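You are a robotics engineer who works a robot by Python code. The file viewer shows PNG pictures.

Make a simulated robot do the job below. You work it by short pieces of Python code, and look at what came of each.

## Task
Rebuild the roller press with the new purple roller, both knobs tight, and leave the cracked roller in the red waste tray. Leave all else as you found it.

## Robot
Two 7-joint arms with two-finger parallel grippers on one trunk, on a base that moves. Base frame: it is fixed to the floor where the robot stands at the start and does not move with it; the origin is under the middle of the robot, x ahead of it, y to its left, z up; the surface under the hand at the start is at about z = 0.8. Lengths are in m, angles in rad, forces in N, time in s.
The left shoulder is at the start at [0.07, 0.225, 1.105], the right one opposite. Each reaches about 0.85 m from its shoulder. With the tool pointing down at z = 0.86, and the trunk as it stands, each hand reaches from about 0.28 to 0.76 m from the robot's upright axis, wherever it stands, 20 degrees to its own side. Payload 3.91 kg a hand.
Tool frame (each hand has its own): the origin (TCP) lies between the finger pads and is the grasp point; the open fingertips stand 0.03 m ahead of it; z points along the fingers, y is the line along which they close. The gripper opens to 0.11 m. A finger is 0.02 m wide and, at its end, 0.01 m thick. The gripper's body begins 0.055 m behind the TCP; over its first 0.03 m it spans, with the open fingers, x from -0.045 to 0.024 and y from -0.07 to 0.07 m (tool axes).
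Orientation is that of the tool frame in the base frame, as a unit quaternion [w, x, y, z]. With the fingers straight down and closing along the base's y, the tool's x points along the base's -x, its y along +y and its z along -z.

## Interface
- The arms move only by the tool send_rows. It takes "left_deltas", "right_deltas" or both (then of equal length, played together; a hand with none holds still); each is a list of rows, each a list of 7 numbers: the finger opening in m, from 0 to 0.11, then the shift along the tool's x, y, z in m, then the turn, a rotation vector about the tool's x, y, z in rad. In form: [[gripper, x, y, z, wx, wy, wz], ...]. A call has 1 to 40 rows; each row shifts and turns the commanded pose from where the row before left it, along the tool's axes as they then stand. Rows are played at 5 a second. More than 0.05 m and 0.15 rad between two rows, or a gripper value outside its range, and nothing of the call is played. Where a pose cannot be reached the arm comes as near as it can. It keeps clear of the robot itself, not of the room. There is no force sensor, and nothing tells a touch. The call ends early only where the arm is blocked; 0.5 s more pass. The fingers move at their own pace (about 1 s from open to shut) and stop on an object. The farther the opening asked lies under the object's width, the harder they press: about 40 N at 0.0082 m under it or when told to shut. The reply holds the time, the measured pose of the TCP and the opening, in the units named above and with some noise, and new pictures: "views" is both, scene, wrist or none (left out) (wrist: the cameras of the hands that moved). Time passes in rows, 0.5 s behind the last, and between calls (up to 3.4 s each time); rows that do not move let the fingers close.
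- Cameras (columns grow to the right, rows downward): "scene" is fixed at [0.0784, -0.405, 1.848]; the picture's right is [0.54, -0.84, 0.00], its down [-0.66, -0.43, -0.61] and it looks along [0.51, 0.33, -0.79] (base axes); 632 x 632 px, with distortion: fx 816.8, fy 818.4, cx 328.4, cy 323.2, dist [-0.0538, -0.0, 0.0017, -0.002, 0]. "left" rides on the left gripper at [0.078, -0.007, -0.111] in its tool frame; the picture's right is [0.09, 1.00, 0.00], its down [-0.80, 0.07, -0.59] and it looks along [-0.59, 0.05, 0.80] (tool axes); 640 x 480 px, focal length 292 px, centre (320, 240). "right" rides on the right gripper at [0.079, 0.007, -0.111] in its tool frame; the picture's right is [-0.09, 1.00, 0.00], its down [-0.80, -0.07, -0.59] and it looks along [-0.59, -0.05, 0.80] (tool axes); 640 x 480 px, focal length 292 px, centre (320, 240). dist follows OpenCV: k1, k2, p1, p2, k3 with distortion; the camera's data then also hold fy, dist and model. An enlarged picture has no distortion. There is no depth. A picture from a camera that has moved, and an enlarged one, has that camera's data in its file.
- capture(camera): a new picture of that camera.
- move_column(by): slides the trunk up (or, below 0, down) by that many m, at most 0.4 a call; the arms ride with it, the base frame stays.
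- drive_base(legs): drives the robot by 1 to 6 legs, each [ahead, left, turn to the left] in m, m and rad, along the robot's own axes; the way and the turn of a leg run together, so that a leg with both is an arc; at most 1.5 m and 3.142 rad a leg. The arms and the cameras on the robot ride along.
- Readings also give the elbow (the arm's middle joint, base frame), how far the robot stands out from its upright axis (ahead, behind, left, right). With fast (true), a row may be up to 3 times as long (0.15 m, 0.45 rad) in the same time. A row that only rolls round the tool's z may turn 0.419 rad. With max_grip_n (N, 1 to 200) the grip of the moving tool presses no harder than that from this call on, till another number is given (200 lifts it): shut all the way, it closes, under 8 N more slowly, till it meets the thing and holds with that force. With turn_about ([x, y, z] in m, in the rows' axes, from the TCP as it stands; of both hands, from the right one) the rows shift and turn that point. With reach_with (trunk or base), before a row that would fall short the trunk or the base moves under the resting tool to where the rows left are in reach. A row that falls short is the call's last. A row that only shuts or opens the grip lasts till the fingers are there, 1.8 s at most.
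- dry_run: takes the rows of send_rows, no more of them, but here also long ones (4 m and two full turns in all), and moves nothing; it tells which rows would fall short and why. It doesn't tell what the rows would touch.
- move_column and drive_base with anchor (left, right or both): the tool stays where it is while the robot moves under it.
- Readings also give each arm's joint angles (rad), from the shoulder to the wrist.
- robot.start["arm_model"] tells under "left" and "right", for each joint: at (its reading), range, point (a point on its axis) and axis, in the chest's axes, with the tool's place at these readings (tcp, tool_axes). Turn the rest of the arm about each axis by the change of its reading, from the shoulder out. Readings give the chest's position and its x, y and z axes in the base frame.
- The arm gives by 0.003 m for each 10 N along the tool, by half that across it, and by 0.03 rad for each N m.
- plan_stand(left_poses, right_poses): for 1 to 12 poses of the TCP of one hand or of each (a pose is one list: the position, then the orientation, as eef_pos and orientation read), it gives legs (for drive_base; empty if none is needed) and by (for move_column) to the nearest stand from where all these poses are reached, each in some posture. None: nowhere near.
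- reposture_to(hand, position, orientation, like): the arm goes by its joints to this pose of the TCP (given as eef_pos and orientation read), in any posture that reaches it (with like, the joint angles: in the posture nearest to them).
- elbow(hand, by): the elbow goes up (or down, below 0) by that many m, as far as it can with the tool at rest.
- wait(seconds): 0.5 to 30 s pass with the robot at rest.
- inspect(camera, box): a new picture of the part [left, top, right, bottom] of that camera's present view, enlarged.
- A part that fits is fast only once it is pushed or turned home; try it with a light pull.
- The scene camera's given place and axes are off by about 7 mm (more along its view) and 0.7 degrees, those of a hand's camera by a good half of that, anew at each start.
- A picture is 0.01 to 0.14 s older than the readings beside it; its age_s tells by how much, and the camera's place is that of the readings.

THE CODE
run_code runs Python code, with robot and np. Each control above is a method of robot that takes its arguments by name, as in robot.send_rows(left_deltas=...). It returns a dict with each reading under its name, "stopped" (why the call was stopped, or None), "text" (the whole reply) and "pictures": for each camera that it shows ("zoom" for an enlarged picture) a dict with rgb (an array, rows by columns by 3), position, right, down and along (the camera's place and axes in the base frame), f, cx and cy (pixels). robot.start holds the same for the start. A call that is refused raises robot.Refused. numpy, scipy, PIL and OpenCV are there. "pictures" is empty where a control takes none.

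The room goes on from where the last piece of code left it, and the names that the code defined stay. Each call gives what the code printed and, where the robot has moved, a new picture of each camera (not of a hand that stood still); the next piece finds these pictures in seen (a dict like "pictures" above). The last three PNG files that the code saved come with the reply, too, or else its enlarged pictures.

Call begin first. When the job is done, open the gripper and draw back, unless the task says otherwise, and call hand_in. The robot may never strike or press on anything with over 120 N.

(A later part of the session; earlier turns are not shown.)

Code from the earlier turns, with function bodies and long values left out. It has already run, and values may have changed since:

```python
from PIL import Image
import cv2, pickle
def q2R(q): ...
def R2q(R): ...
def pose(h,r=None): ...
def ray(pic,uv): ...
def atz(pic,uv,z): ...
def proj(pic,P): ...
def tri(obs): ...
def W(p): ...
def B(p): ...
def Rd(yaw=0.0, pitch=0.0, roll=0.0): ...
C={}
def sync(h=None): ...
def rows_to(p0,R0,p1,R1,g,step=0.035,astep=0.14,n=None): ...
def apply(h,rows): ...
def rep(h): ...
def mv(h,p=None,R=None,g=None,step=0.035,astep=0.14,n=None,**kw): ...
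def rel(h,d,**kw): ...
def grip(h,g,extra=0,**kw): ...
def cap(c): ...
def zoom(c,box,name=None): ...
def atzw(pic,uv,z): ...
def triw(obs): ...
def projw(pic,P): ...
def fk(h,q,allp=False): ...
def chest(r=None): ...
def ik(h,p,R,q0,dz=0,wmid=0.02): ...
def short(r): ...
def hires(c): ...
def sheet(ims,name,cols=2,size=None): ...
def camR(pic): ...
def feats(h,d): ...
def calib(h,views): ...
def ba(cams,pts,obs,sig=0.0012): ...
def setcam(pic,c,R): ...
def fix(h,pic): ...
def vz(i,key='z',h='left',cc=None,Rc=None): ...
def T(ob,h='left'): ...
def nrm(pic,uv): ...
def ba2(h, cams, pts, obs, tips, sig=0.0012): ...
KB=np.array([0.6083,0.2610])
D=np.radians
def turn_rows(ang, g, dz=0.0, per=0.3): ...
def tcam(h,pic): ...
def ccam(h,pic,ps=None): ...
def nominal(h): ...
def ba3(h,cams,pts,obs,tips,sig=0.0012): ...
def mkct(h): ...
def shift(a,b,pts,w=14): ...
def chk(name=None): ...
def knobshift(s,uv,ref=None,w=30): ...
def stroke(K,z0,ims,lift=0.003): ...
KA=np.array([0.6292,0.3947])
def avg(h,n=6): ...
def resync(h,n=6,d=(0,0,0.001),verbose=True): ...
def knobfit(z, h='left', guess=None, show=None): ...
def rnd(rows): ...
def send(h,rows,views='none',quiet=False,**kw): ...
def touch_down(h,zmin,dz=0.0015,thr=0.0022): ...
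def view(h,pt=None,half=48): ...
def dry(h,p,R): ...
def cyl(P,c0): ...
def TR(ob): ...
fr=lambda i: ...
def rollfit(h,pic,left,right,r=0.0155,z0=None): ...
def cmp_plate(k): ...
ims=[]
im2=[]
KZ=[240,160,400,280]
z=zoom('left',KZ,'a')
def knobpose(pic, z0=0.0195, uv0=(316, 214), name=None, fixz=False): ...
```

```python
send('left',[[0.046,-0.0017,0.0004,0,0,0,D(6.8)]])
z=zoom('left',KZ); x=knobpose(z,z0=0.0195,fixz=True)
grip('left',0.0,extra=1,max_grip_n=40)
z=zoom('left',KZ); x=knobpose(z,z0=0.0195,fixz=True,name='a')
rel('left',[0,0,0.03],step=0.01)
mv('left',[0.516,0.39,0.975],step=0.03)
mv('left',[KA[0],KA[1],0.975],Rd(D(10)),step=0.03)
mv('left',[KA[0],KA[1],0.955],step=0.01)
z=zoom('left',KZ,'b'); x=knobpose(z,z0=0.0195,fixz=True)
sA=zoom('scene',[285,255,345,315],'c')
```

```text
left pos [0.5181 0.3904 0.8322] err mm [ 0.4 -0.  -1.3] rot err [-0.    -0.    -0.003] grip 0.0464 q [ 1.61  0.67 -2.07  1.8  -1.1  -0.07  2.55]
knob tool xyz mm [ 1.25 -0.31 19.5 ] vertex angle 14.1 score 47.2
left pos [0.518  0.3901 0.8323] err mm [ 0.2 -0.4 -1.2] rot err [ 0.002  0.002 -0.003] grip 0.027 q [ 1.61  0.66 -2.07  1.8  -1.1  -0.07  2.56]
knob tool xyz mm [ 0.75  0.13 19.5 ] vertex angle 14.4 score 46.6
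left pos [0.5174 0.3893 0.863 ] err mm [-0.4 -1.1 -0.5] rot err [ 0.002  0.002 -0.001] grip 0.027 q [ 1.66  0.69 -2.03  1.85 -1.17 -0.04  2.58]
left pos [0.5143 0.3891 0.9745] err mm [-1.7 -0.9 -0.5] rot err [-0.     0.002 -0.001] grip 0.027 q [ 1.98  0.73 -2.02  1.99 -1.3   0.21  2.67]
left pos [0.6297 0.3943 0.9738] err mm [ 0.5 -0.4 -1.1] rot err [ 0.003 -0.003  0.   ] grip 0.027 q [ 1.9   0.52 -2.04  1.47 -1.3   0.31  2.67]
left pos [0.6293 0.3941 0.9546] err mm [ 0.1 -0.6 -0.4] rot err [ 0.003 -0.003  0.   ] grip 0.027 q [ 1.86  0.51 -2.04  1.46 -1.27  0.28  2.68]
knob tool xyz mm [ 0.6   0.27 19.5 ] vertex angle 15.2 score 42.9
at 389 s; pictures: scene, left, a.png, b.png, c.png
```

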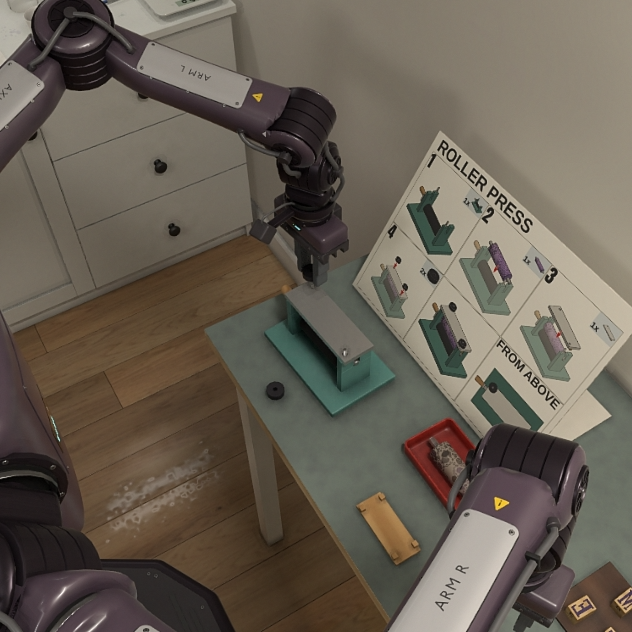

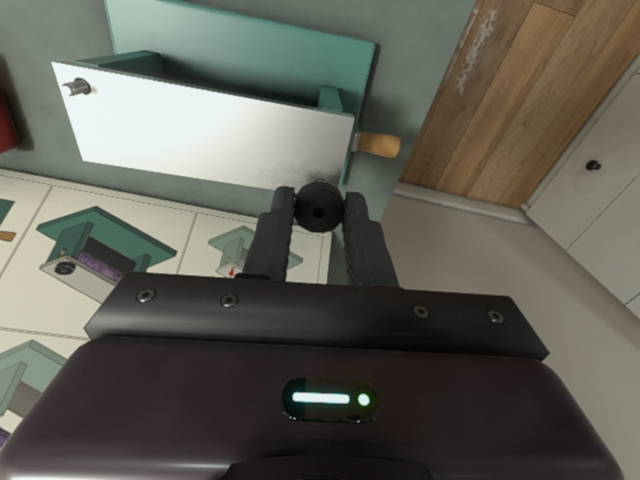

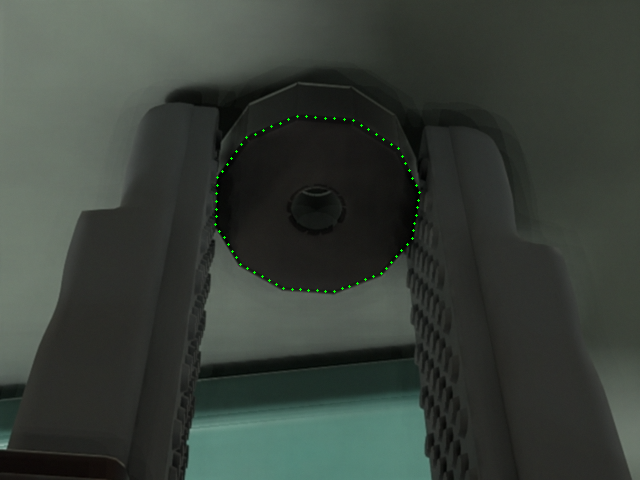

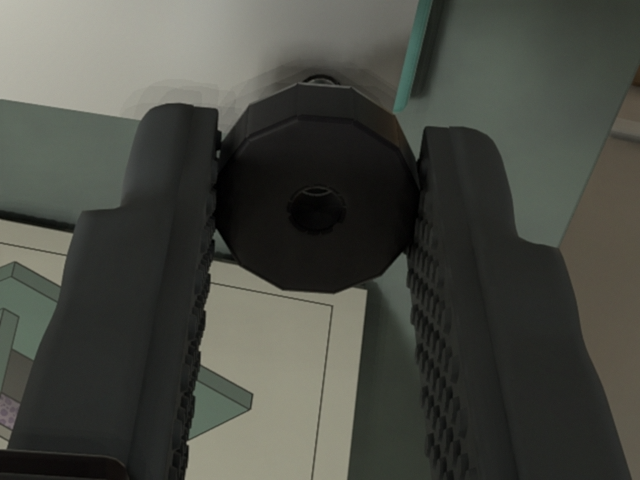

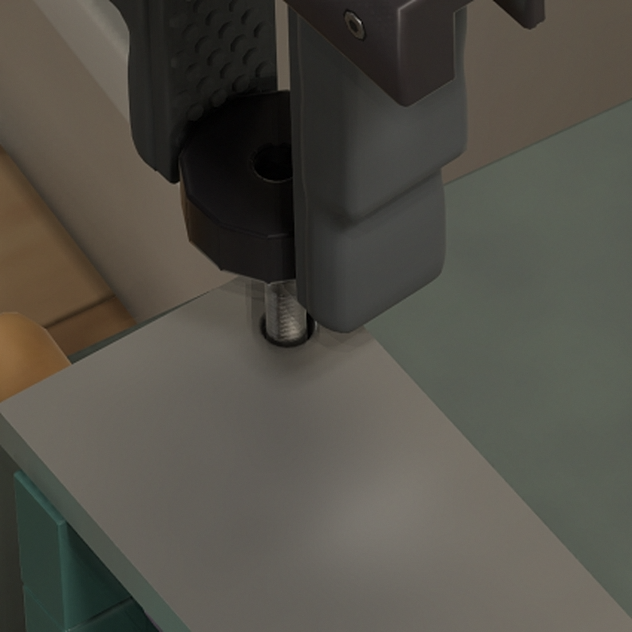

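```python
mv('left',[KA[0]+0.0005,KA[1]+0.0001,0.948],step=0.005)
zs=touch_down('left',0.932)
z=zoom('left',KZ,'a'); sA=zoom('scene',[285,255,345,315],'b'); chk()
```

```text
left pos [0.6296 0.3954 0.949 ] err mm [-0.1  0.6  1. ] rot err [ 0.003 -0.001  0.   ] grip 0.027 q [ 1.85  0.51 -2.04  1.46 -1.26  0.27  2.68]
[(np.float64(0.9465), np.float64(0.9462)), (np.float64(0.945), np.float64(0.9456)), (np.float64(0.9435), np.float64(0.9433)), (np.float64(0.942), np.float64(0.9432)), (np.float64(0.9405), np.float64(0.9432)), (np.float64(0.939), np.float64(0.9431))]
press shift px (0.37mm each) [(0, 0, 0.96), (1, 0, 0.99), (0, 0, 0.99)]
at 392 s; pictures: scene, left, a.png, b.png
```

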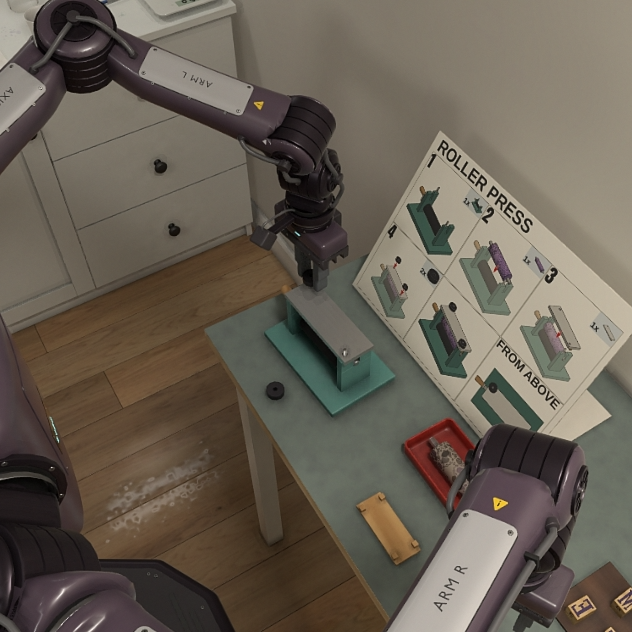

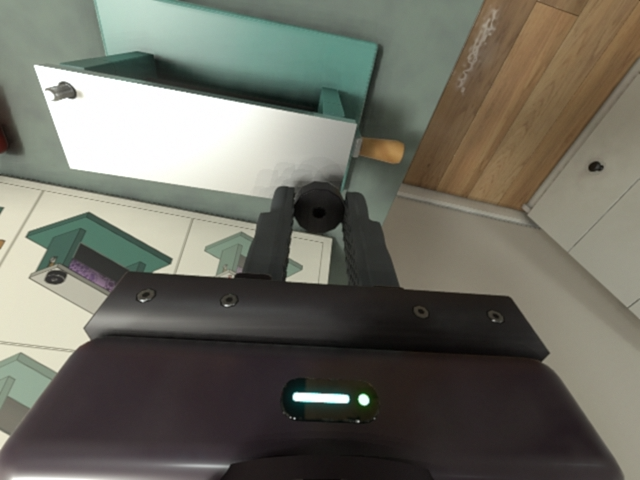

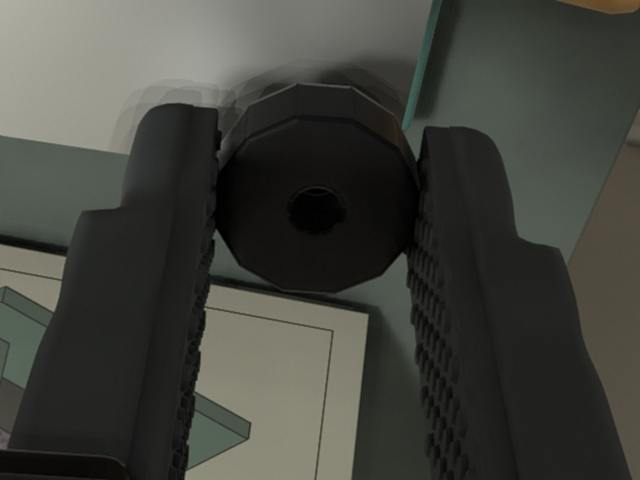

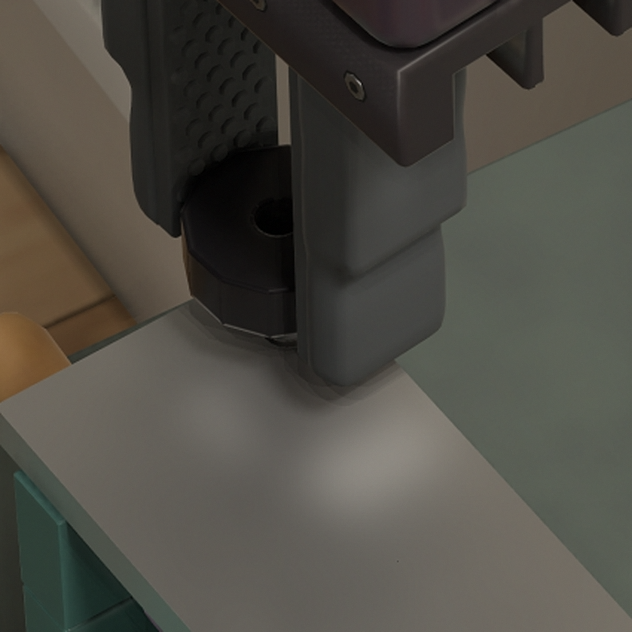

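```python
mv('left',[KA[0]+0.0005,KA[1]+0.0001,0.9455])
zt=tcam('left',z)
print('plate hole rim in hover view (tool)',atz(zt,(322,74),0.0546),' knob bore',atz(zt,(317.5,209),0.0195))
mv('left',[KA[0]+0.0005,KA[1]+0.0001,0.962],step=0.006)
zh=zoom('left',[290,155,350,200],'a'); sA=zoom('scene',[297,258,327,288],'b')
```

```text
left pos [0.6291 0.3952 0.9451] err mm [-0.6  0.4 -0.4] rot err [ 0.003 -0.001  0.   ] grip 0.027 q [ 1.86  0.5  -2.07  1.46 -1.24  0.28  2.69]
plate hole rim in hover view (tool) [0.004  0.0006 0.0546]  knob bore [0.0007 0.0002 0.0195]
left pos [0.6287 0.3945 0.9615] err mm [-1.  -0.2 -0.5] rot err [ 0.003 -0.001  0.   ] grip 0.027 q [ 1.89  0.51 -2.06  1.47 -1.27  0.3   2.68]
at 394 s; pictures: scene, left, a.png, b.png
```

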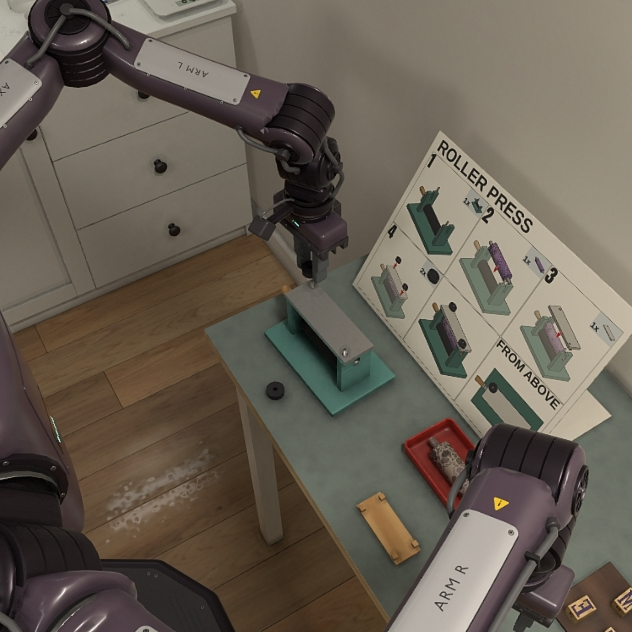

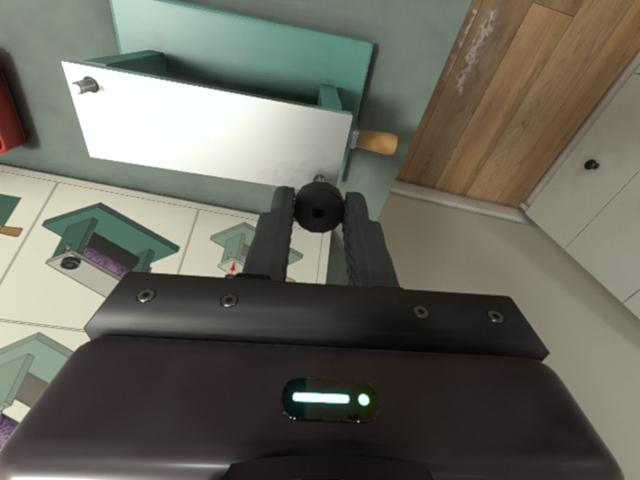

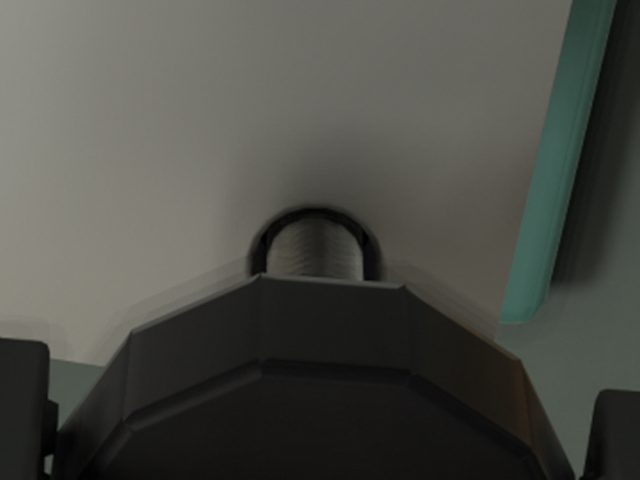

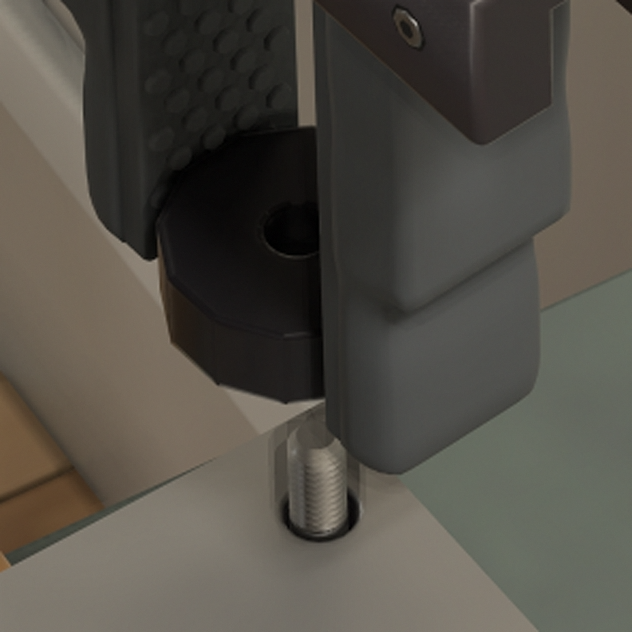

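```python
print(sA['f'],sA['cx'],sA['cy'],zh['f'])
a0=atzw(sA,(317,432),0.9123); 
print('vertical line px',projw(sA,a0+[0,0,-0.012]),projw(sA,a0),projw(sA,a0+[0,0,0.0300]))
zt=tcam('left',zh)
print('stud in tool',atz(zt,(314.5,262),0.059),'knob bottom-front vertices mid',atz(zt,(333,280),0.0295), 'top-front',atz(zt,(335,368),0.0205))
u0=projw(sA,a0+[0,0,0.03]); J=np.array([projw(sA,a0+[0,0,0.03]+d)-u0 for d in np.eye(3)*0.001]).T; print(J)
```

```text
12293.1 562.3 1070.5 3117.7
vertical line px [318.8714 509.5603] [317. 432.] [312.1929 232.7741]
stud in tool [0.0012 0.0003 0.059 ] knob bottom-front vertices mid [0.0139 0.     0.0295] top-front [0.0136 0.0001 0.0205]
[[ 8.9387 -4.8376 -0.1635]
 [-3.7065 -6.6477 -6.7756]]
at 394 s; pictures: none, as the robot has not moved
```

```python
send('left',[[0.0,-0.0012,0.0001,0,0,0,0]])
rel('left',[0,0,-0.015],step=0.005)
sA=zoom('scene',[291,252,333,294])
def axisline(pic,P,name):
    im=pic['rgb'].copy(); im=cv2.LUT(im,(255*(np.arange(256)/255)**0.6).astype(np.uint8))
    for dz in np.arange(-0.012,0.03,0.002):
        u,v=projw(pic,P+[0,0,dz]); cv2.circle(im,(int(round(u)),int(round(v))),1,(0,255,0),-1)
    Image.fromarray(im).save(name+'.png')
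axisline(sA,a0,'b'); print(projw(sA,a0+[0,0,0.015]))
```

```text
left pos [0.6301 0.3962 0.9613] err mm [-0.8  1.1 -0.7] rot err [ 0.003 -0.001  0.   ] grip 0.027 q [ 1.89  0.51 -2.06  1.46 -1.27  0.3   2.68]
left pos [0.63   0.3953 0.948 ] err mm [-0.9  0.3  1. ] rot err [ 0.003 -0.001  0.   ] grip 0.027 q [ 1.86  0.51 -2.06  1.46 -1.25  0.28  2.68]
[315.3198 333.3546]
at 395 s; pictures: scene, left, b.png
```

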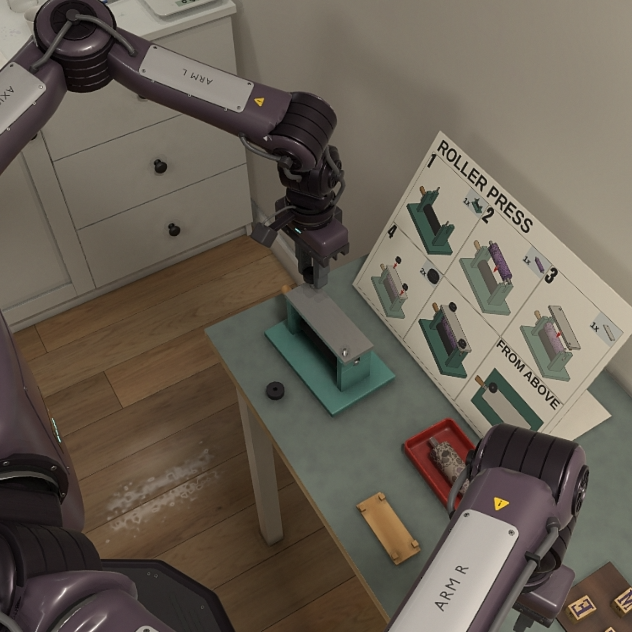

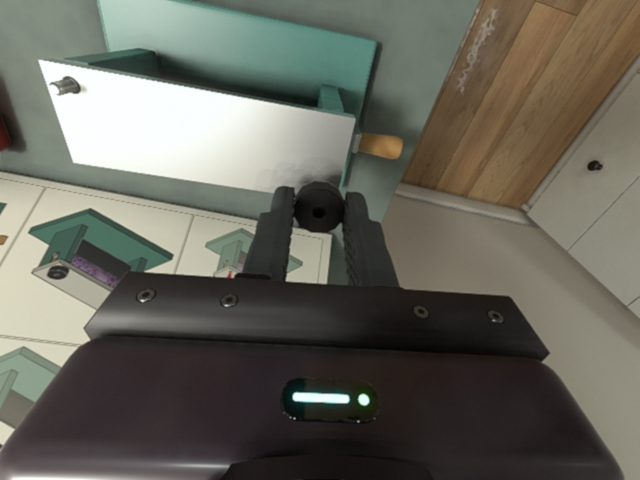

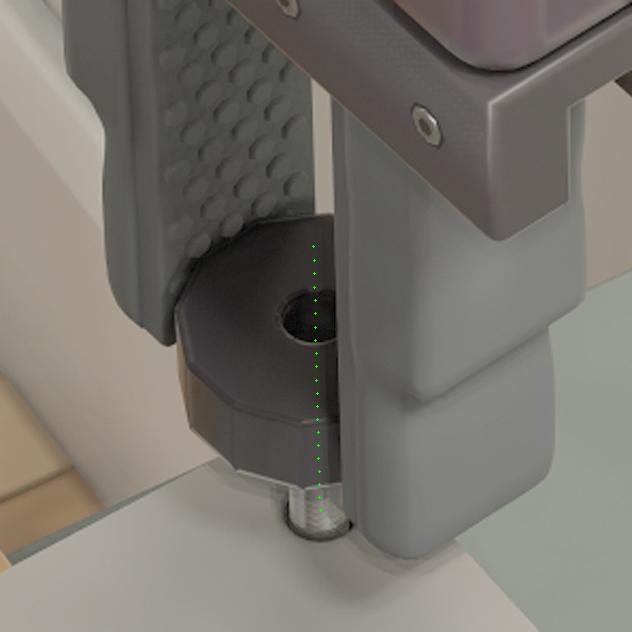

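```python
zs=touch_down('left',0.932)
z=zoom('left',KZ,'a'); sA=zoom('scene',[291,252,333,294]); axisline(sA,a0,'b'); chk()
```

```text
[(np.float64(0.9455), np.float64(0.946)), (np.float64(0.944), np.float64(0.9438)), (np.float64(0.9425), np.float64(0.9432)), (np.float64(0.941), np.float64(0.9414)), (np.float64(0.9395), np.float64(0.9388)), (np.float64(0.938), np.float64(0.9375)), (np.float64(0.9365), np.float64(0.9364)), (np.float64(0.935), np.float64(0.9355)), (np.float64(0.9335), np.float64(0.9355)), (np.float64(0.932), np.float64(0.9355))]
press shift px (0.37mm each) [(0, 0, 0.97), (1, 0, 0.99), (0, 0, 0.99)]
at 400 s; pictures: scene, left, a.png, b.png
```

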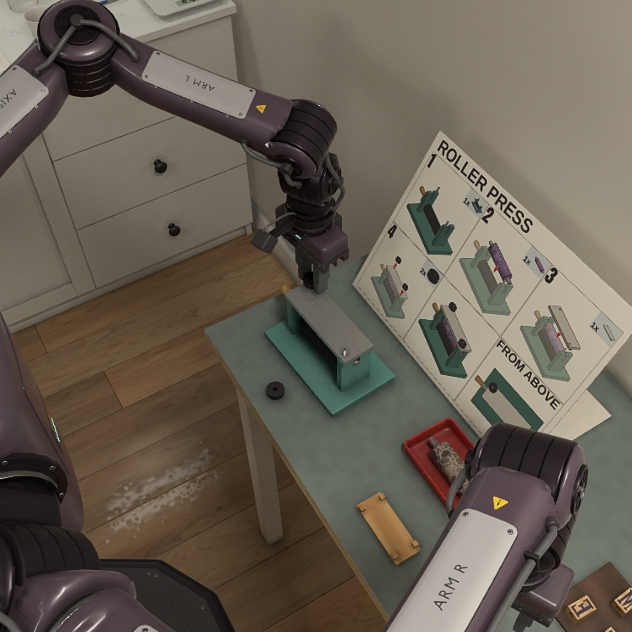

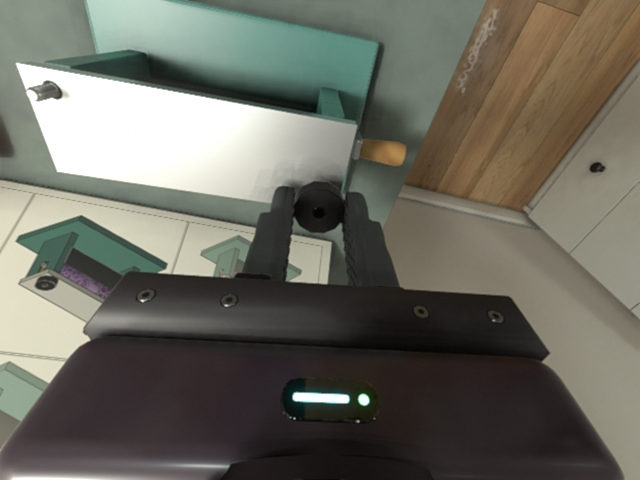

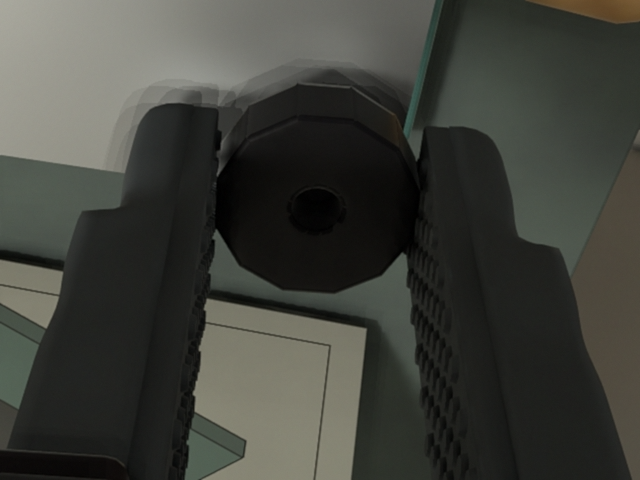

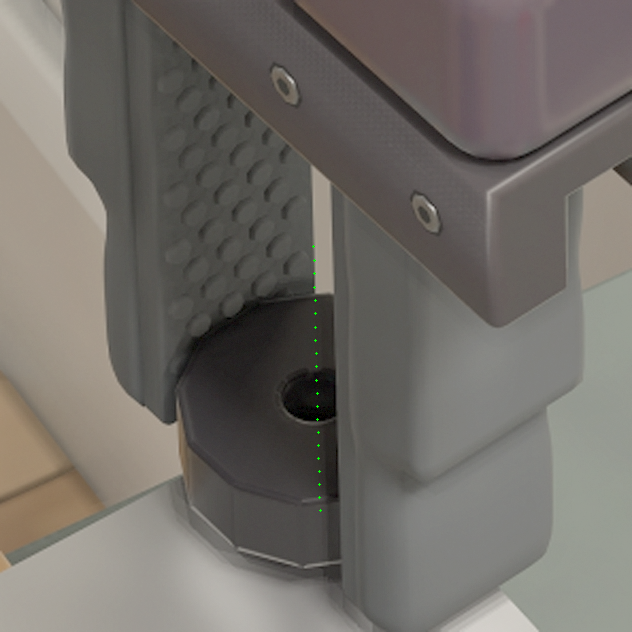

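```python
KA2=np.array([0.6297,0.3949])
rel('left',[0,0,0.003])
grip('left',0.04)
mv('left',[KA2[0],KA2[1],0.9365])
z=zoom('left',KZ); x=knobpose(z,z0=0.0195,fixz=True)
grip('left',0.0,extra=1)
rel('left',[0,0,-0.002])
send('left',turn_rows(D(-300),0.0,dz=-0.0008))
SB_A=[291,252,333,294]
def knobz(name=None,ref=None):
    s=zoom('scene',SB_A); axisline(s,a0,name) if name else None; return s
grip('left',0.046)
knobz('b'); z=zoom('left',KZ); x=knobpose(z,z0=0.018,fixz=True,name='a'); chk()
```

```text
left pos [0.6303 0.3943 0.9355] err mm [-0.5 -0.8  0.5] rot err [ 0.004 -0.001  0.   ] grip 0.027 q [ 1.83  0.5  -2.06  1.44 -1.24  0.27  2.68]
left pos [0.631  0.3954 0.9351] err mm [0.1 0.3 0.1] rot err [ 0.004  0.001 -0.002] grip 0.0398 q [ 1.83  0.5  -2.06  1.44 -1.24  0.26  2.68]
left pos [0.6294 0.3957 0.9353] err mm [-0.2  0.9 -1.2] rot err [ 0.004  0.001 -0.002] grip 0.0398 q [ 1.83  0.51 -2.06  1.45 -1.24  0.26  2.68]
knob tool xyz mm [ 0.46 -0.06 19.5 ] vertex angle 13.8 score 57.0
left pos [0.6292 0.3959 0.9358] err mm [-0.5  1.1 -0.7] rot err [-0.003  0.003 -0.002] grip 0.0268 q [ 1.83  0.51 -2.06  1.44 -1.24  0.27  2.67]
left pos [0.6291 0.3959 0.9357] err mm [-0.6  1.   1.2] rot err [-0.003  0.003 -0.002] grip 0.0268 q [ 1.83  0.51 -2.06  1.44 -1.24  0.27  2.67]
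left pos [0.6286 0.3946 0.9361] err mm [-1.1 -0.3  2.4] rot err [ 0.005 -0.004  0.001] grip 0.0268 q [ 1.94  0.45 -2.24  1.49 -1.09  0.36 -2.48]
left pos [0.63   0.3955 0.9328] err mm [ 0.4  0.6 -0.9] rot err [ 0.003 -0.003  0.   ] grip 0.0457 q [ 1.93  0.45 -2.24  1.49 -1.09  0.36 -2.48]
knob tool xyz mm [-1.08  0.75 18.  ] vertex angle 14.5 score 51.3
press shift px (0.37mm each) [(0, 0, 0.96), (1, 0, 0.99), (0, 0, 0.99)]
at 412 s; pictures: scene, left, b.png, a.png
```

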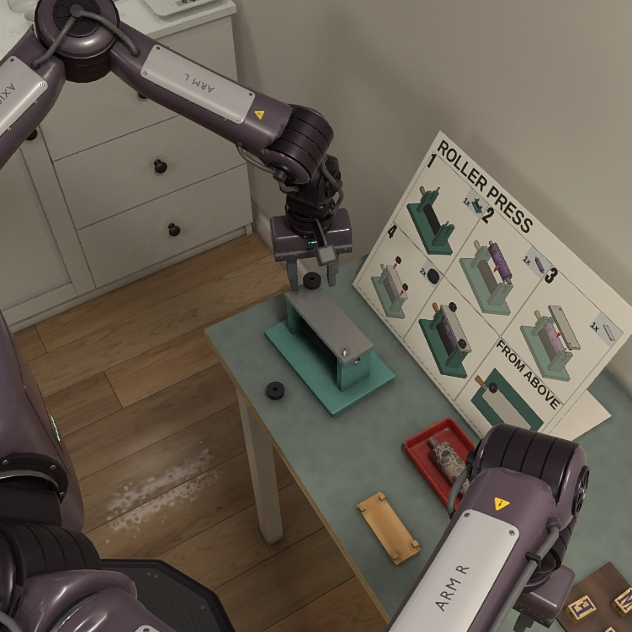

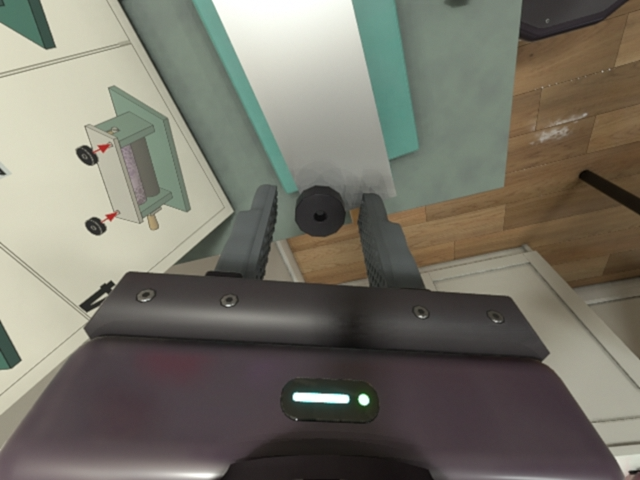

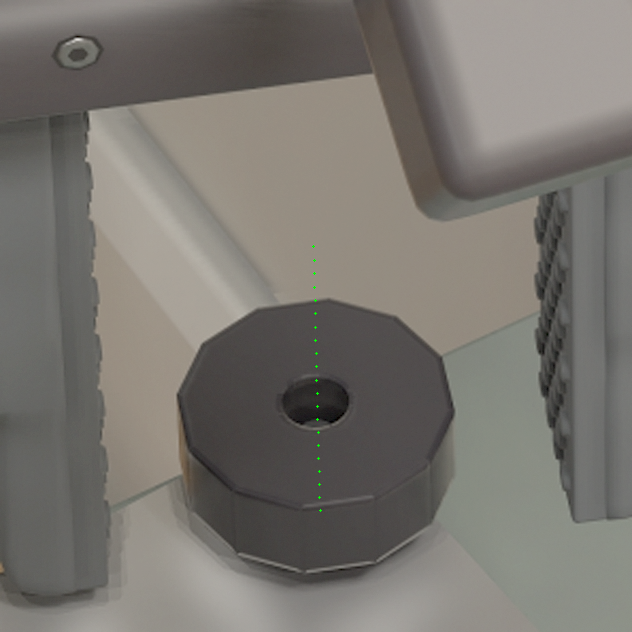

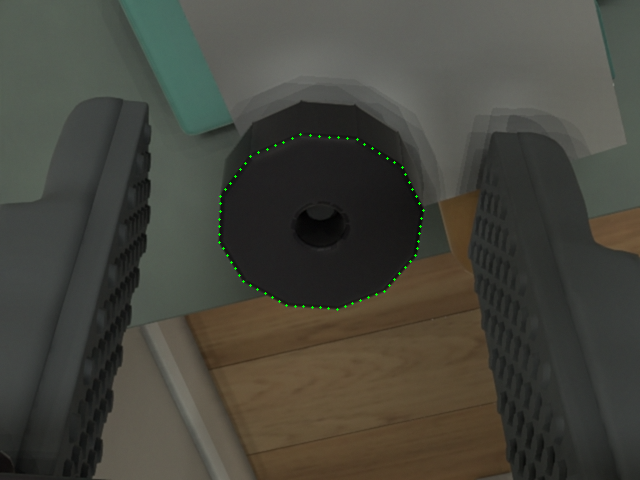

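```python
def topv(s,ref,uv,w=45):
    ga=cv2.cvtColor(ref['rgb'],cv2.COLOR_RGB2GRAY).astype(np.float32); gb=cv2.cvtColor(s['rgb'],cv2.COLOR_RGB2GRAY).astype(np.float32)
    u,v=uv; t=ga[v-36:v+8,u-w:u+w]; sub=gb[v-36-20:v+8+45,u-w-10:u+w+10]
    m=cv2.matchTemplate(sub,t,cv2.TM_CCOEFF_NORMED); _,mx,_,l=cv2.minMaxLoc(m); return (u+l[0]-10,v+l[1]-20,round(mx,2))
refA=knobz(); ims=[]
for k,z0 in enumerate((0.9355,0.9348,0.934)):
    rel('left',[0,0,0.002],quiet=True)
    send('left',turn_rows(D(300),0.046,per=0.4),quiet=True)
    mv('left',[KA2[0]-0.0003,KA2[1],z0],quiet=True)
    grip('left',0.0,extra=1)
    send('left',turn_rows(D(-300),0.0,dz=-0.0009))
    grip('left',0.046,quiet=True)
    s=knobz(); ims.append(s); print(topv(s,refA,(316,402))); knobpose(zoom('left',KZ),z0=0.0185,fixz=True); chk()
sheet(ims,'a',3)
```

```text
left pos [0.6286 0.396  0.9349] err mm [-0.8  1.1 -0.6] rot err [ 0.004 -0.001  0.   ] grip 0.0259 q [ 1.79  0.52 -1.99  1.44 -1.28  0.22  2.66]
left pos [0.6282 0.3962 0.934 ] err mm [-1.2  1.3 -0.6] rot err [ 0.003  0.    -0.008] grip 0.0252 q [ 1.94  0.45 -2.25  1.49 -1.09  0.37 -2.48]
(316, 407, 0.96)
knob tool xyz mm [-1.26  0.48 18.5 ] vertex angle 9.5 score 53.0
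press shift px (0.37mm each) [(1, 0, 0.96), (1, 0, 0.99), (0, 0, 0.98)]
left pos [0.6274 0.3946 0.9341] err mm [-2.  -0.3 -0.7] rot err [ 0.003 -0.003 -0.002] grip 0.0264 q [ 1.78  0.53 -1.97  1.44 -1.3   0.21  2.65]
left pos [0.6283 0.3955 0.9339] err mm [-1.1  0.6 -0. ] rot err [ 0.003  0.003 -0.005] grip 0.0263 q [ 1.96  0.44 -2.28  1.49 -1.06  0.39 -2.47]
(316, 413, 0.94)
knob tool xyz mm [-1.44  0.98 18.5 ] vertex angle 10.2 score 52.5
press shift px (0.37mm each) [(1, 0, 0.96), (1, 0, 0.99), (0, 0, 0.98)]
left pos [0.6293 0.3951 0.9341] err mm [-0.   0.2  0.1] rot err [-0.001  0.002  0.002] grip 0.0266 q [ 1.75  0.54 -1.94  1.43 -1.32  0.19  2.63]
left pos [0.6285 0.3945 0.9339] err mm [-0.9 -0.4  0.8] rot err [-0.003 -0.    -0.004] grip 0.0266 q [ 1.94  0.45 -2.25  1.49 -1.08  0.37 -2.48]
(317, 414, 0.82)
knob tool xyz mm [-0.06  0.5  18.5 ] vertex angle 9.8 score 53.9
press shift px (0.37mm each) [(1, 0, 0.96), (1, 0, 0.99), (0, 0, 0.98)]
at 454 s; pictures: scene, a.png
```

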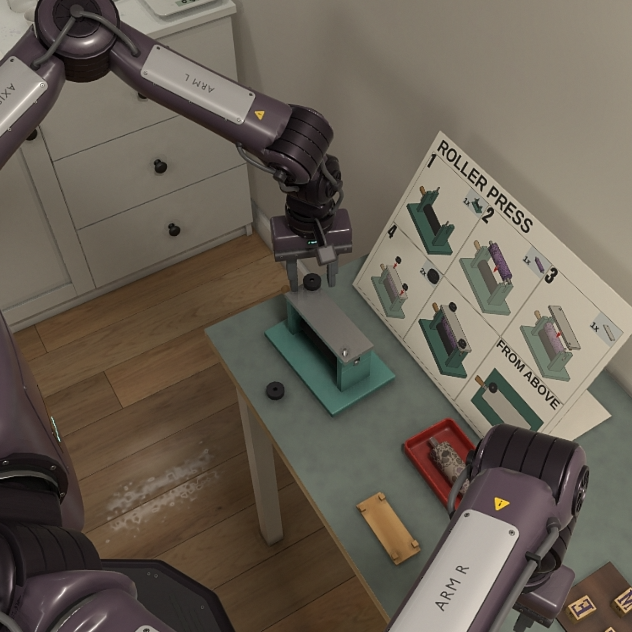

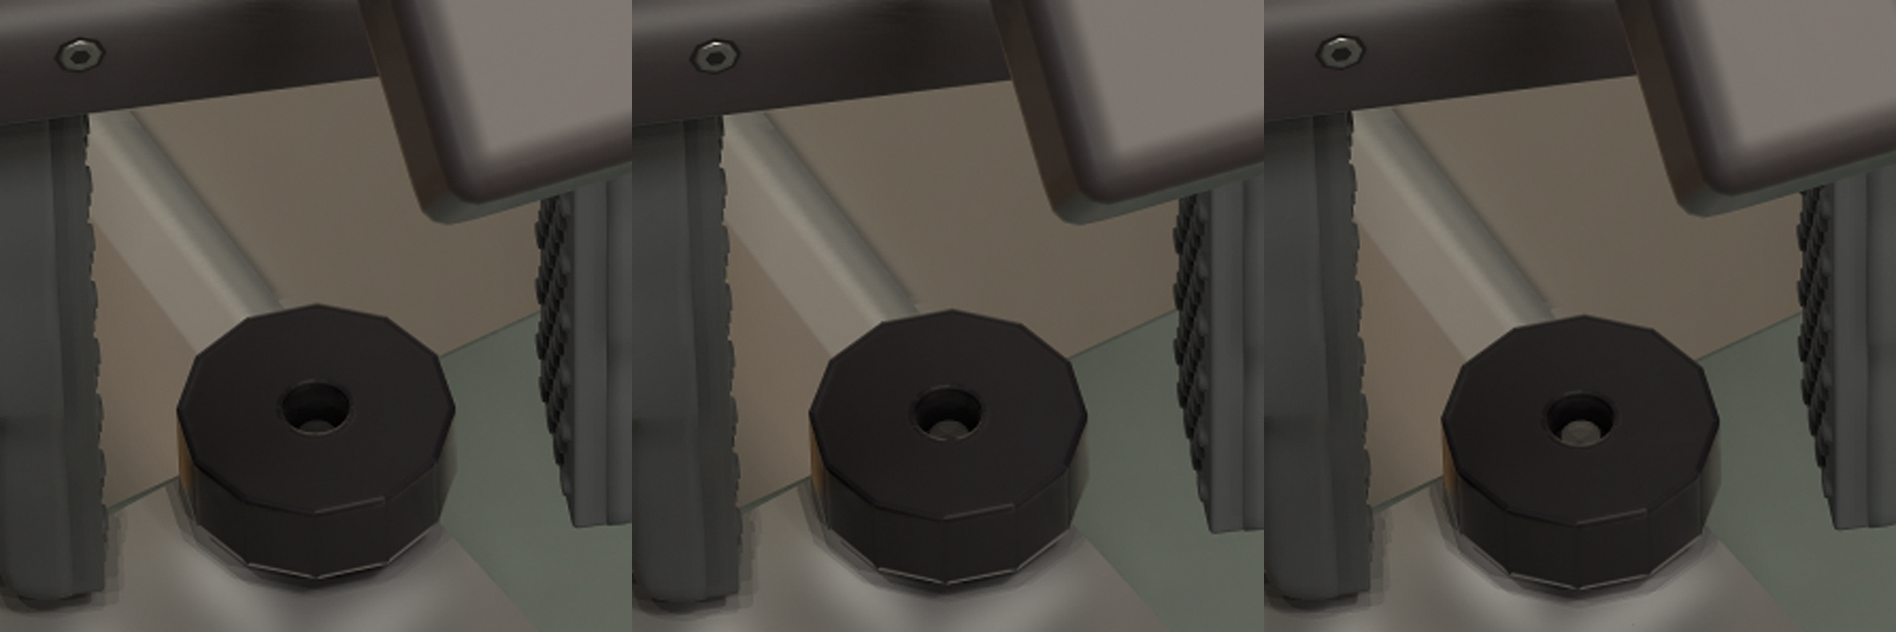

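```python
mv('left',[KA2[0],KA2[1],0.975],step=0.015)
send('left',turn_rows(D(280),0.046,per=0.4))
mv('left',[0.5165,0.3097,0.975],Rd(D(-7)))
mv('left',[0.5165,0.3097,0.86],step=0.025)
mv('left',[0.5165,0.3097,0.8335],step=0.008)
z=zoom('left',KZ); x=knobpose(z,z0=0.019,fixz=True,name='a')
```

```text
left pos [0.6302 0.3945 0.9744] err mm [ 0.5 -0.4 -0.6] rot err [-0.003 -0.    -0.004] grip 0.0456 q [ 2.02  0.46 -2.23  1.5  -1.14  0.43 -2.49]
left pos [0.63   0.3944 0.9747] err mm [ 0.3 -0.5 -0.3] rot err [0.006 0.003 0.004] grip 0.0456 q [ 1.89  0.52 -2.03  1.46 -1.31  0.3   2.32]
left pos [0.5163 0.3114 0.9753] err mm [-0.2  1.7  0.3] rot err [ 0.001 -0.006 -0.006] grip 0.0456 q [ 1.93  0.5  -1.94  1.91 -1.28  0.22  2.83]
left pos [0.5144 0.3107 0.8596] err mm [-2.1  1.  -0.4] rot err [ 0.001 -0.004 -0.006] grip 0.0456 q [ 1.71  0.43 -2.09  1.79 -1.09  0.02  2.78]
left pos [0.5152 0.3094 0.8331] err mm [-1.3 -0.3 -0.4] rot err [ 0.001 -0.004 -0.006] grip 0.0456 q [ 1.66  0.42 -2.1   1.76 -1.07 -0.01  2.76]
knob tool xyz mm [-1.14 -0.06 19.  ] vertex angle 14.4 score 49.0
at 463 s; pictures: scene, left, a.png
```

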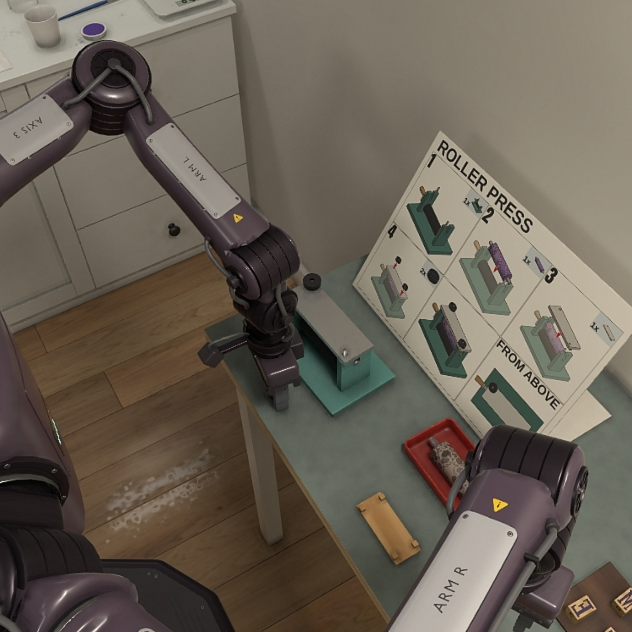

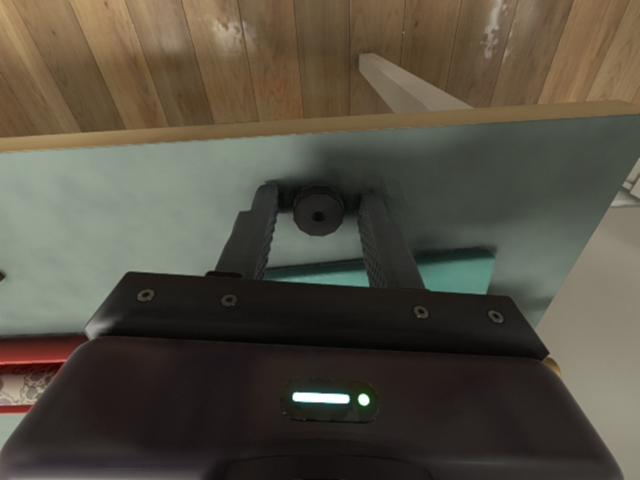

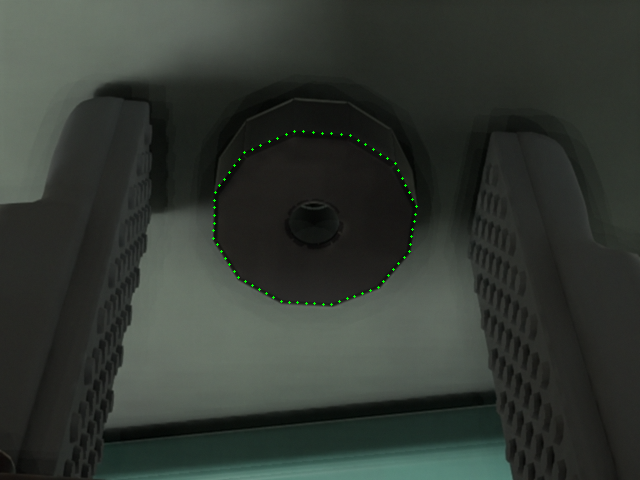

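```python
send('left',[[0.046,-0.0005,0,0,0,0,0]])
grip('left',0.0,extra=1)
rel('left',[0,0,0.03],step=0.01)
mv('left',[0.5165,0.3097,0.975],step=0.03)
SB_B=[324,320,366,362]
sB0=zoom('scene',SB_B)
mv('left',[KB[0],KB[1],0.975],Rd(D(5)),step=0.03)
mv('left',[KB[0],KB[1],0.962],step=0.007)
z=zoom('left',KZ); x=knobpose(z,z0=0.019,fixz=True)
zh=zoom('left',[290,155,350,200],'a'); sB=zoom('scene',SB_B); sheet([sB0,sB],'b')
```

```text
left pos [0.5172 0.3091 0.834 ] err mm [ 0.2 -0.6  0.5] rot err [ 0.001 -0.004 -0.006] grip 0.0456 q [ 1.66  0.42 -2.08  1.76 -1.09 -0.01  2.76]
left pos [0.517  0.3085 0.834 ] err mm [ 0.  -1.1  0.5] rot err [0.002 0.002 0.003] grip 0.0255 q [ 1.66  0.42 -2.08  1.76 -1.1  -0.01  2.77]
left pos [0.5165 0.3097 0.8647] err mm [-0.5  0.1  1.2] rot err [0.002 0.    0.003] grip 0.0255 q [ 1.7   0.44 -2.05  1.8  -1.14  0.02  2.78]
left pos [0.5164 0.3102 0.9733] err mm [-0.1  0.6 -1.7] rot err [0.002 0.002 0.003] grip 0.0255 q [ 1.93  0.49 -1.94  1.91 -1.28  0.23  2.84]
left pos [0.6079 0.2602 0.9762] err mm [-0.5 -0.8  1.2] rot err [-0.    -0.    -0.002] grip 0.0255 q [ 1.88  0.22 -1.96  1.42 -1.3   0.34  2.84]
left pos [0.608  0.2598 0.9612] err mm [-0.4 -1.2 -0.8] rot err [-0.001  0.002 -0.002] grip 0.0255 q [ 1.85  0.22 -1.97  1.41 -1.28  0.32  2.84]
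knob tool xyz mm [ 0.88  0.08 19.  ] vertex angle 12.1 score 47.9
at 469 s; pictures: scene, left, a.png, b.png
```

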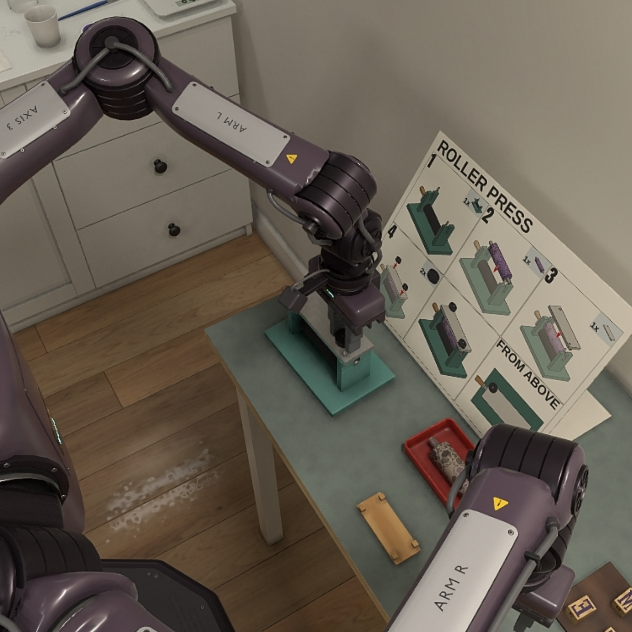

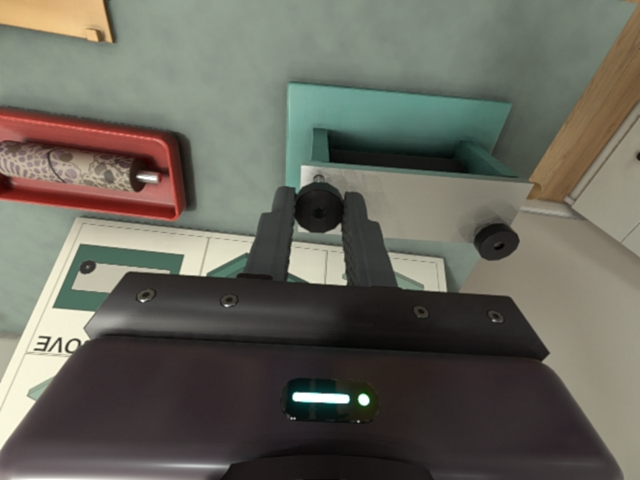

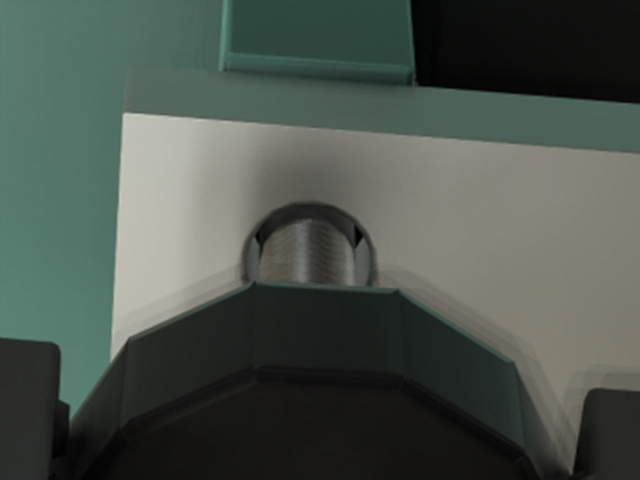

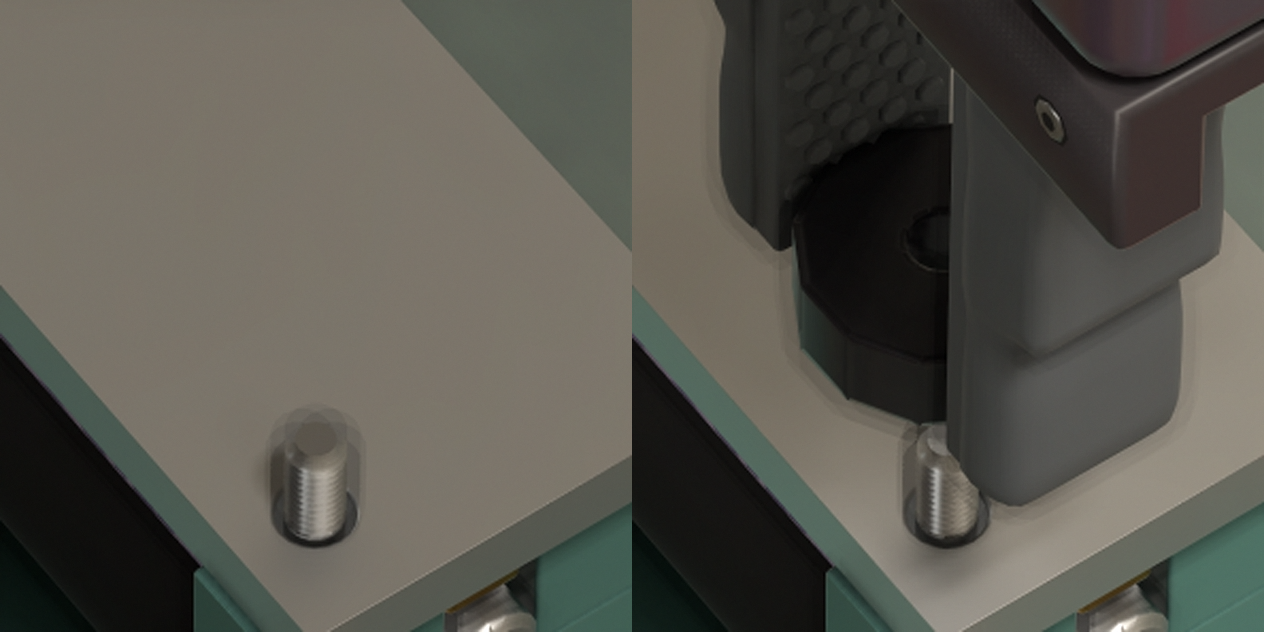

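```python
b0=atzw(sB0,(315,438),0.9123); print(projw(sB0,b0+[0,0,0.03]),projw(sB0,b0+[0,0,0.016]),projw(sB0,b0+[0,0,0.0009]))
send('left',[[0.0,-0.0009,-0.0002,0,0,0,0]])
rel('left',[0,0,-0.015],step=0.005)
sB=zoom('scene',SB_B); axisline(sB,b0,'b')
```

```text
[320.2201 246.6088] [317.7571 336.9139] [315.1535 432.3727]
left pos [0.609  0.2608 0.9612] err mm [-0.2 -0.1 -0.8] rot err [-0.    -0.    -0.002] grip 0.0255 q [ 1.85  0.21 -1.97  1.4  -1.28  0.32  2.84]
left pos [0.6073 0.2604 0.9478] err mm [-2.  -0.4  0.8] rot err [-0.001  0.002 -0.002] grip 0.0255 q [ 1.82  0.21 -1.98  1.4  -1.26  0.3   2.84]
at 470 s; pictures: scene, left, b.png
```

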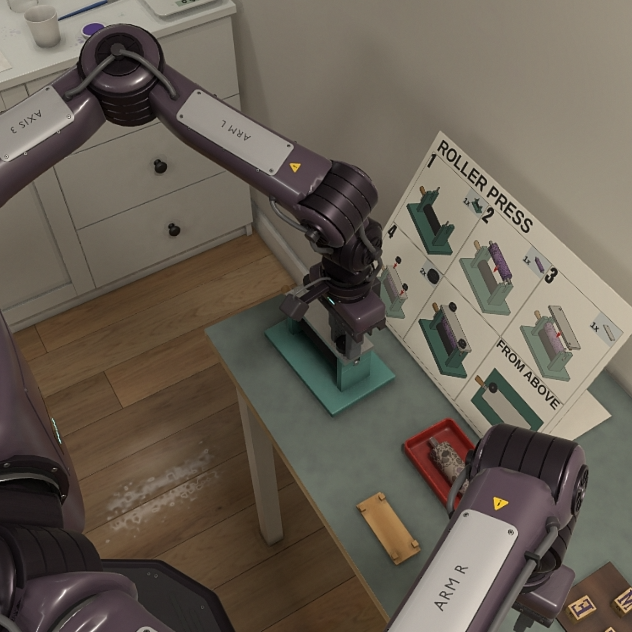

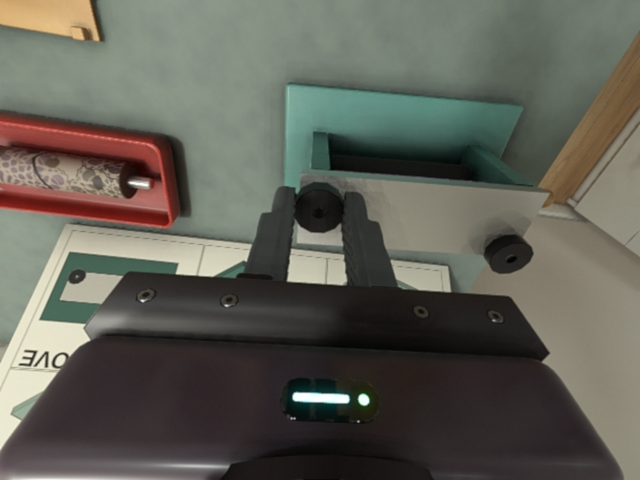

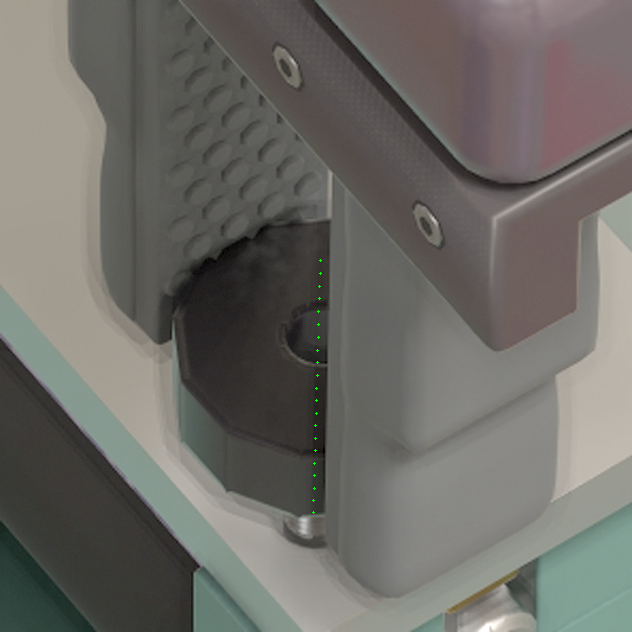

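```python
zs=touch_down('left',0.932)
sB=zoom('scene',SB_B); axisline(sB,b0,'b'); chk()
```

```text
[(np.float64(0.9455), np.float64(0.946)), (np.float64(0.944), np.float64(0.9437)), (np.float64(0.9425), np.float64(0.9419)), (np.float64(0.941), np.float64(0.9412)), (np.float64(0.9395), np.float64(0.9402)), (np.float64(0.938), np.float64(0.9375)), (np.float64(0.9365), np.float64(0.9371)), (np.float64(0.935), np.float64(0.9371)), (np.float64(0.9335), np.float64(0.9371))]
press shift px (0.37mm each) [(1, 0, 0.96), (0, 1, 0.99), (0, 0, 0.99)]
at 475 s; pictures: scene, left, b.png
```

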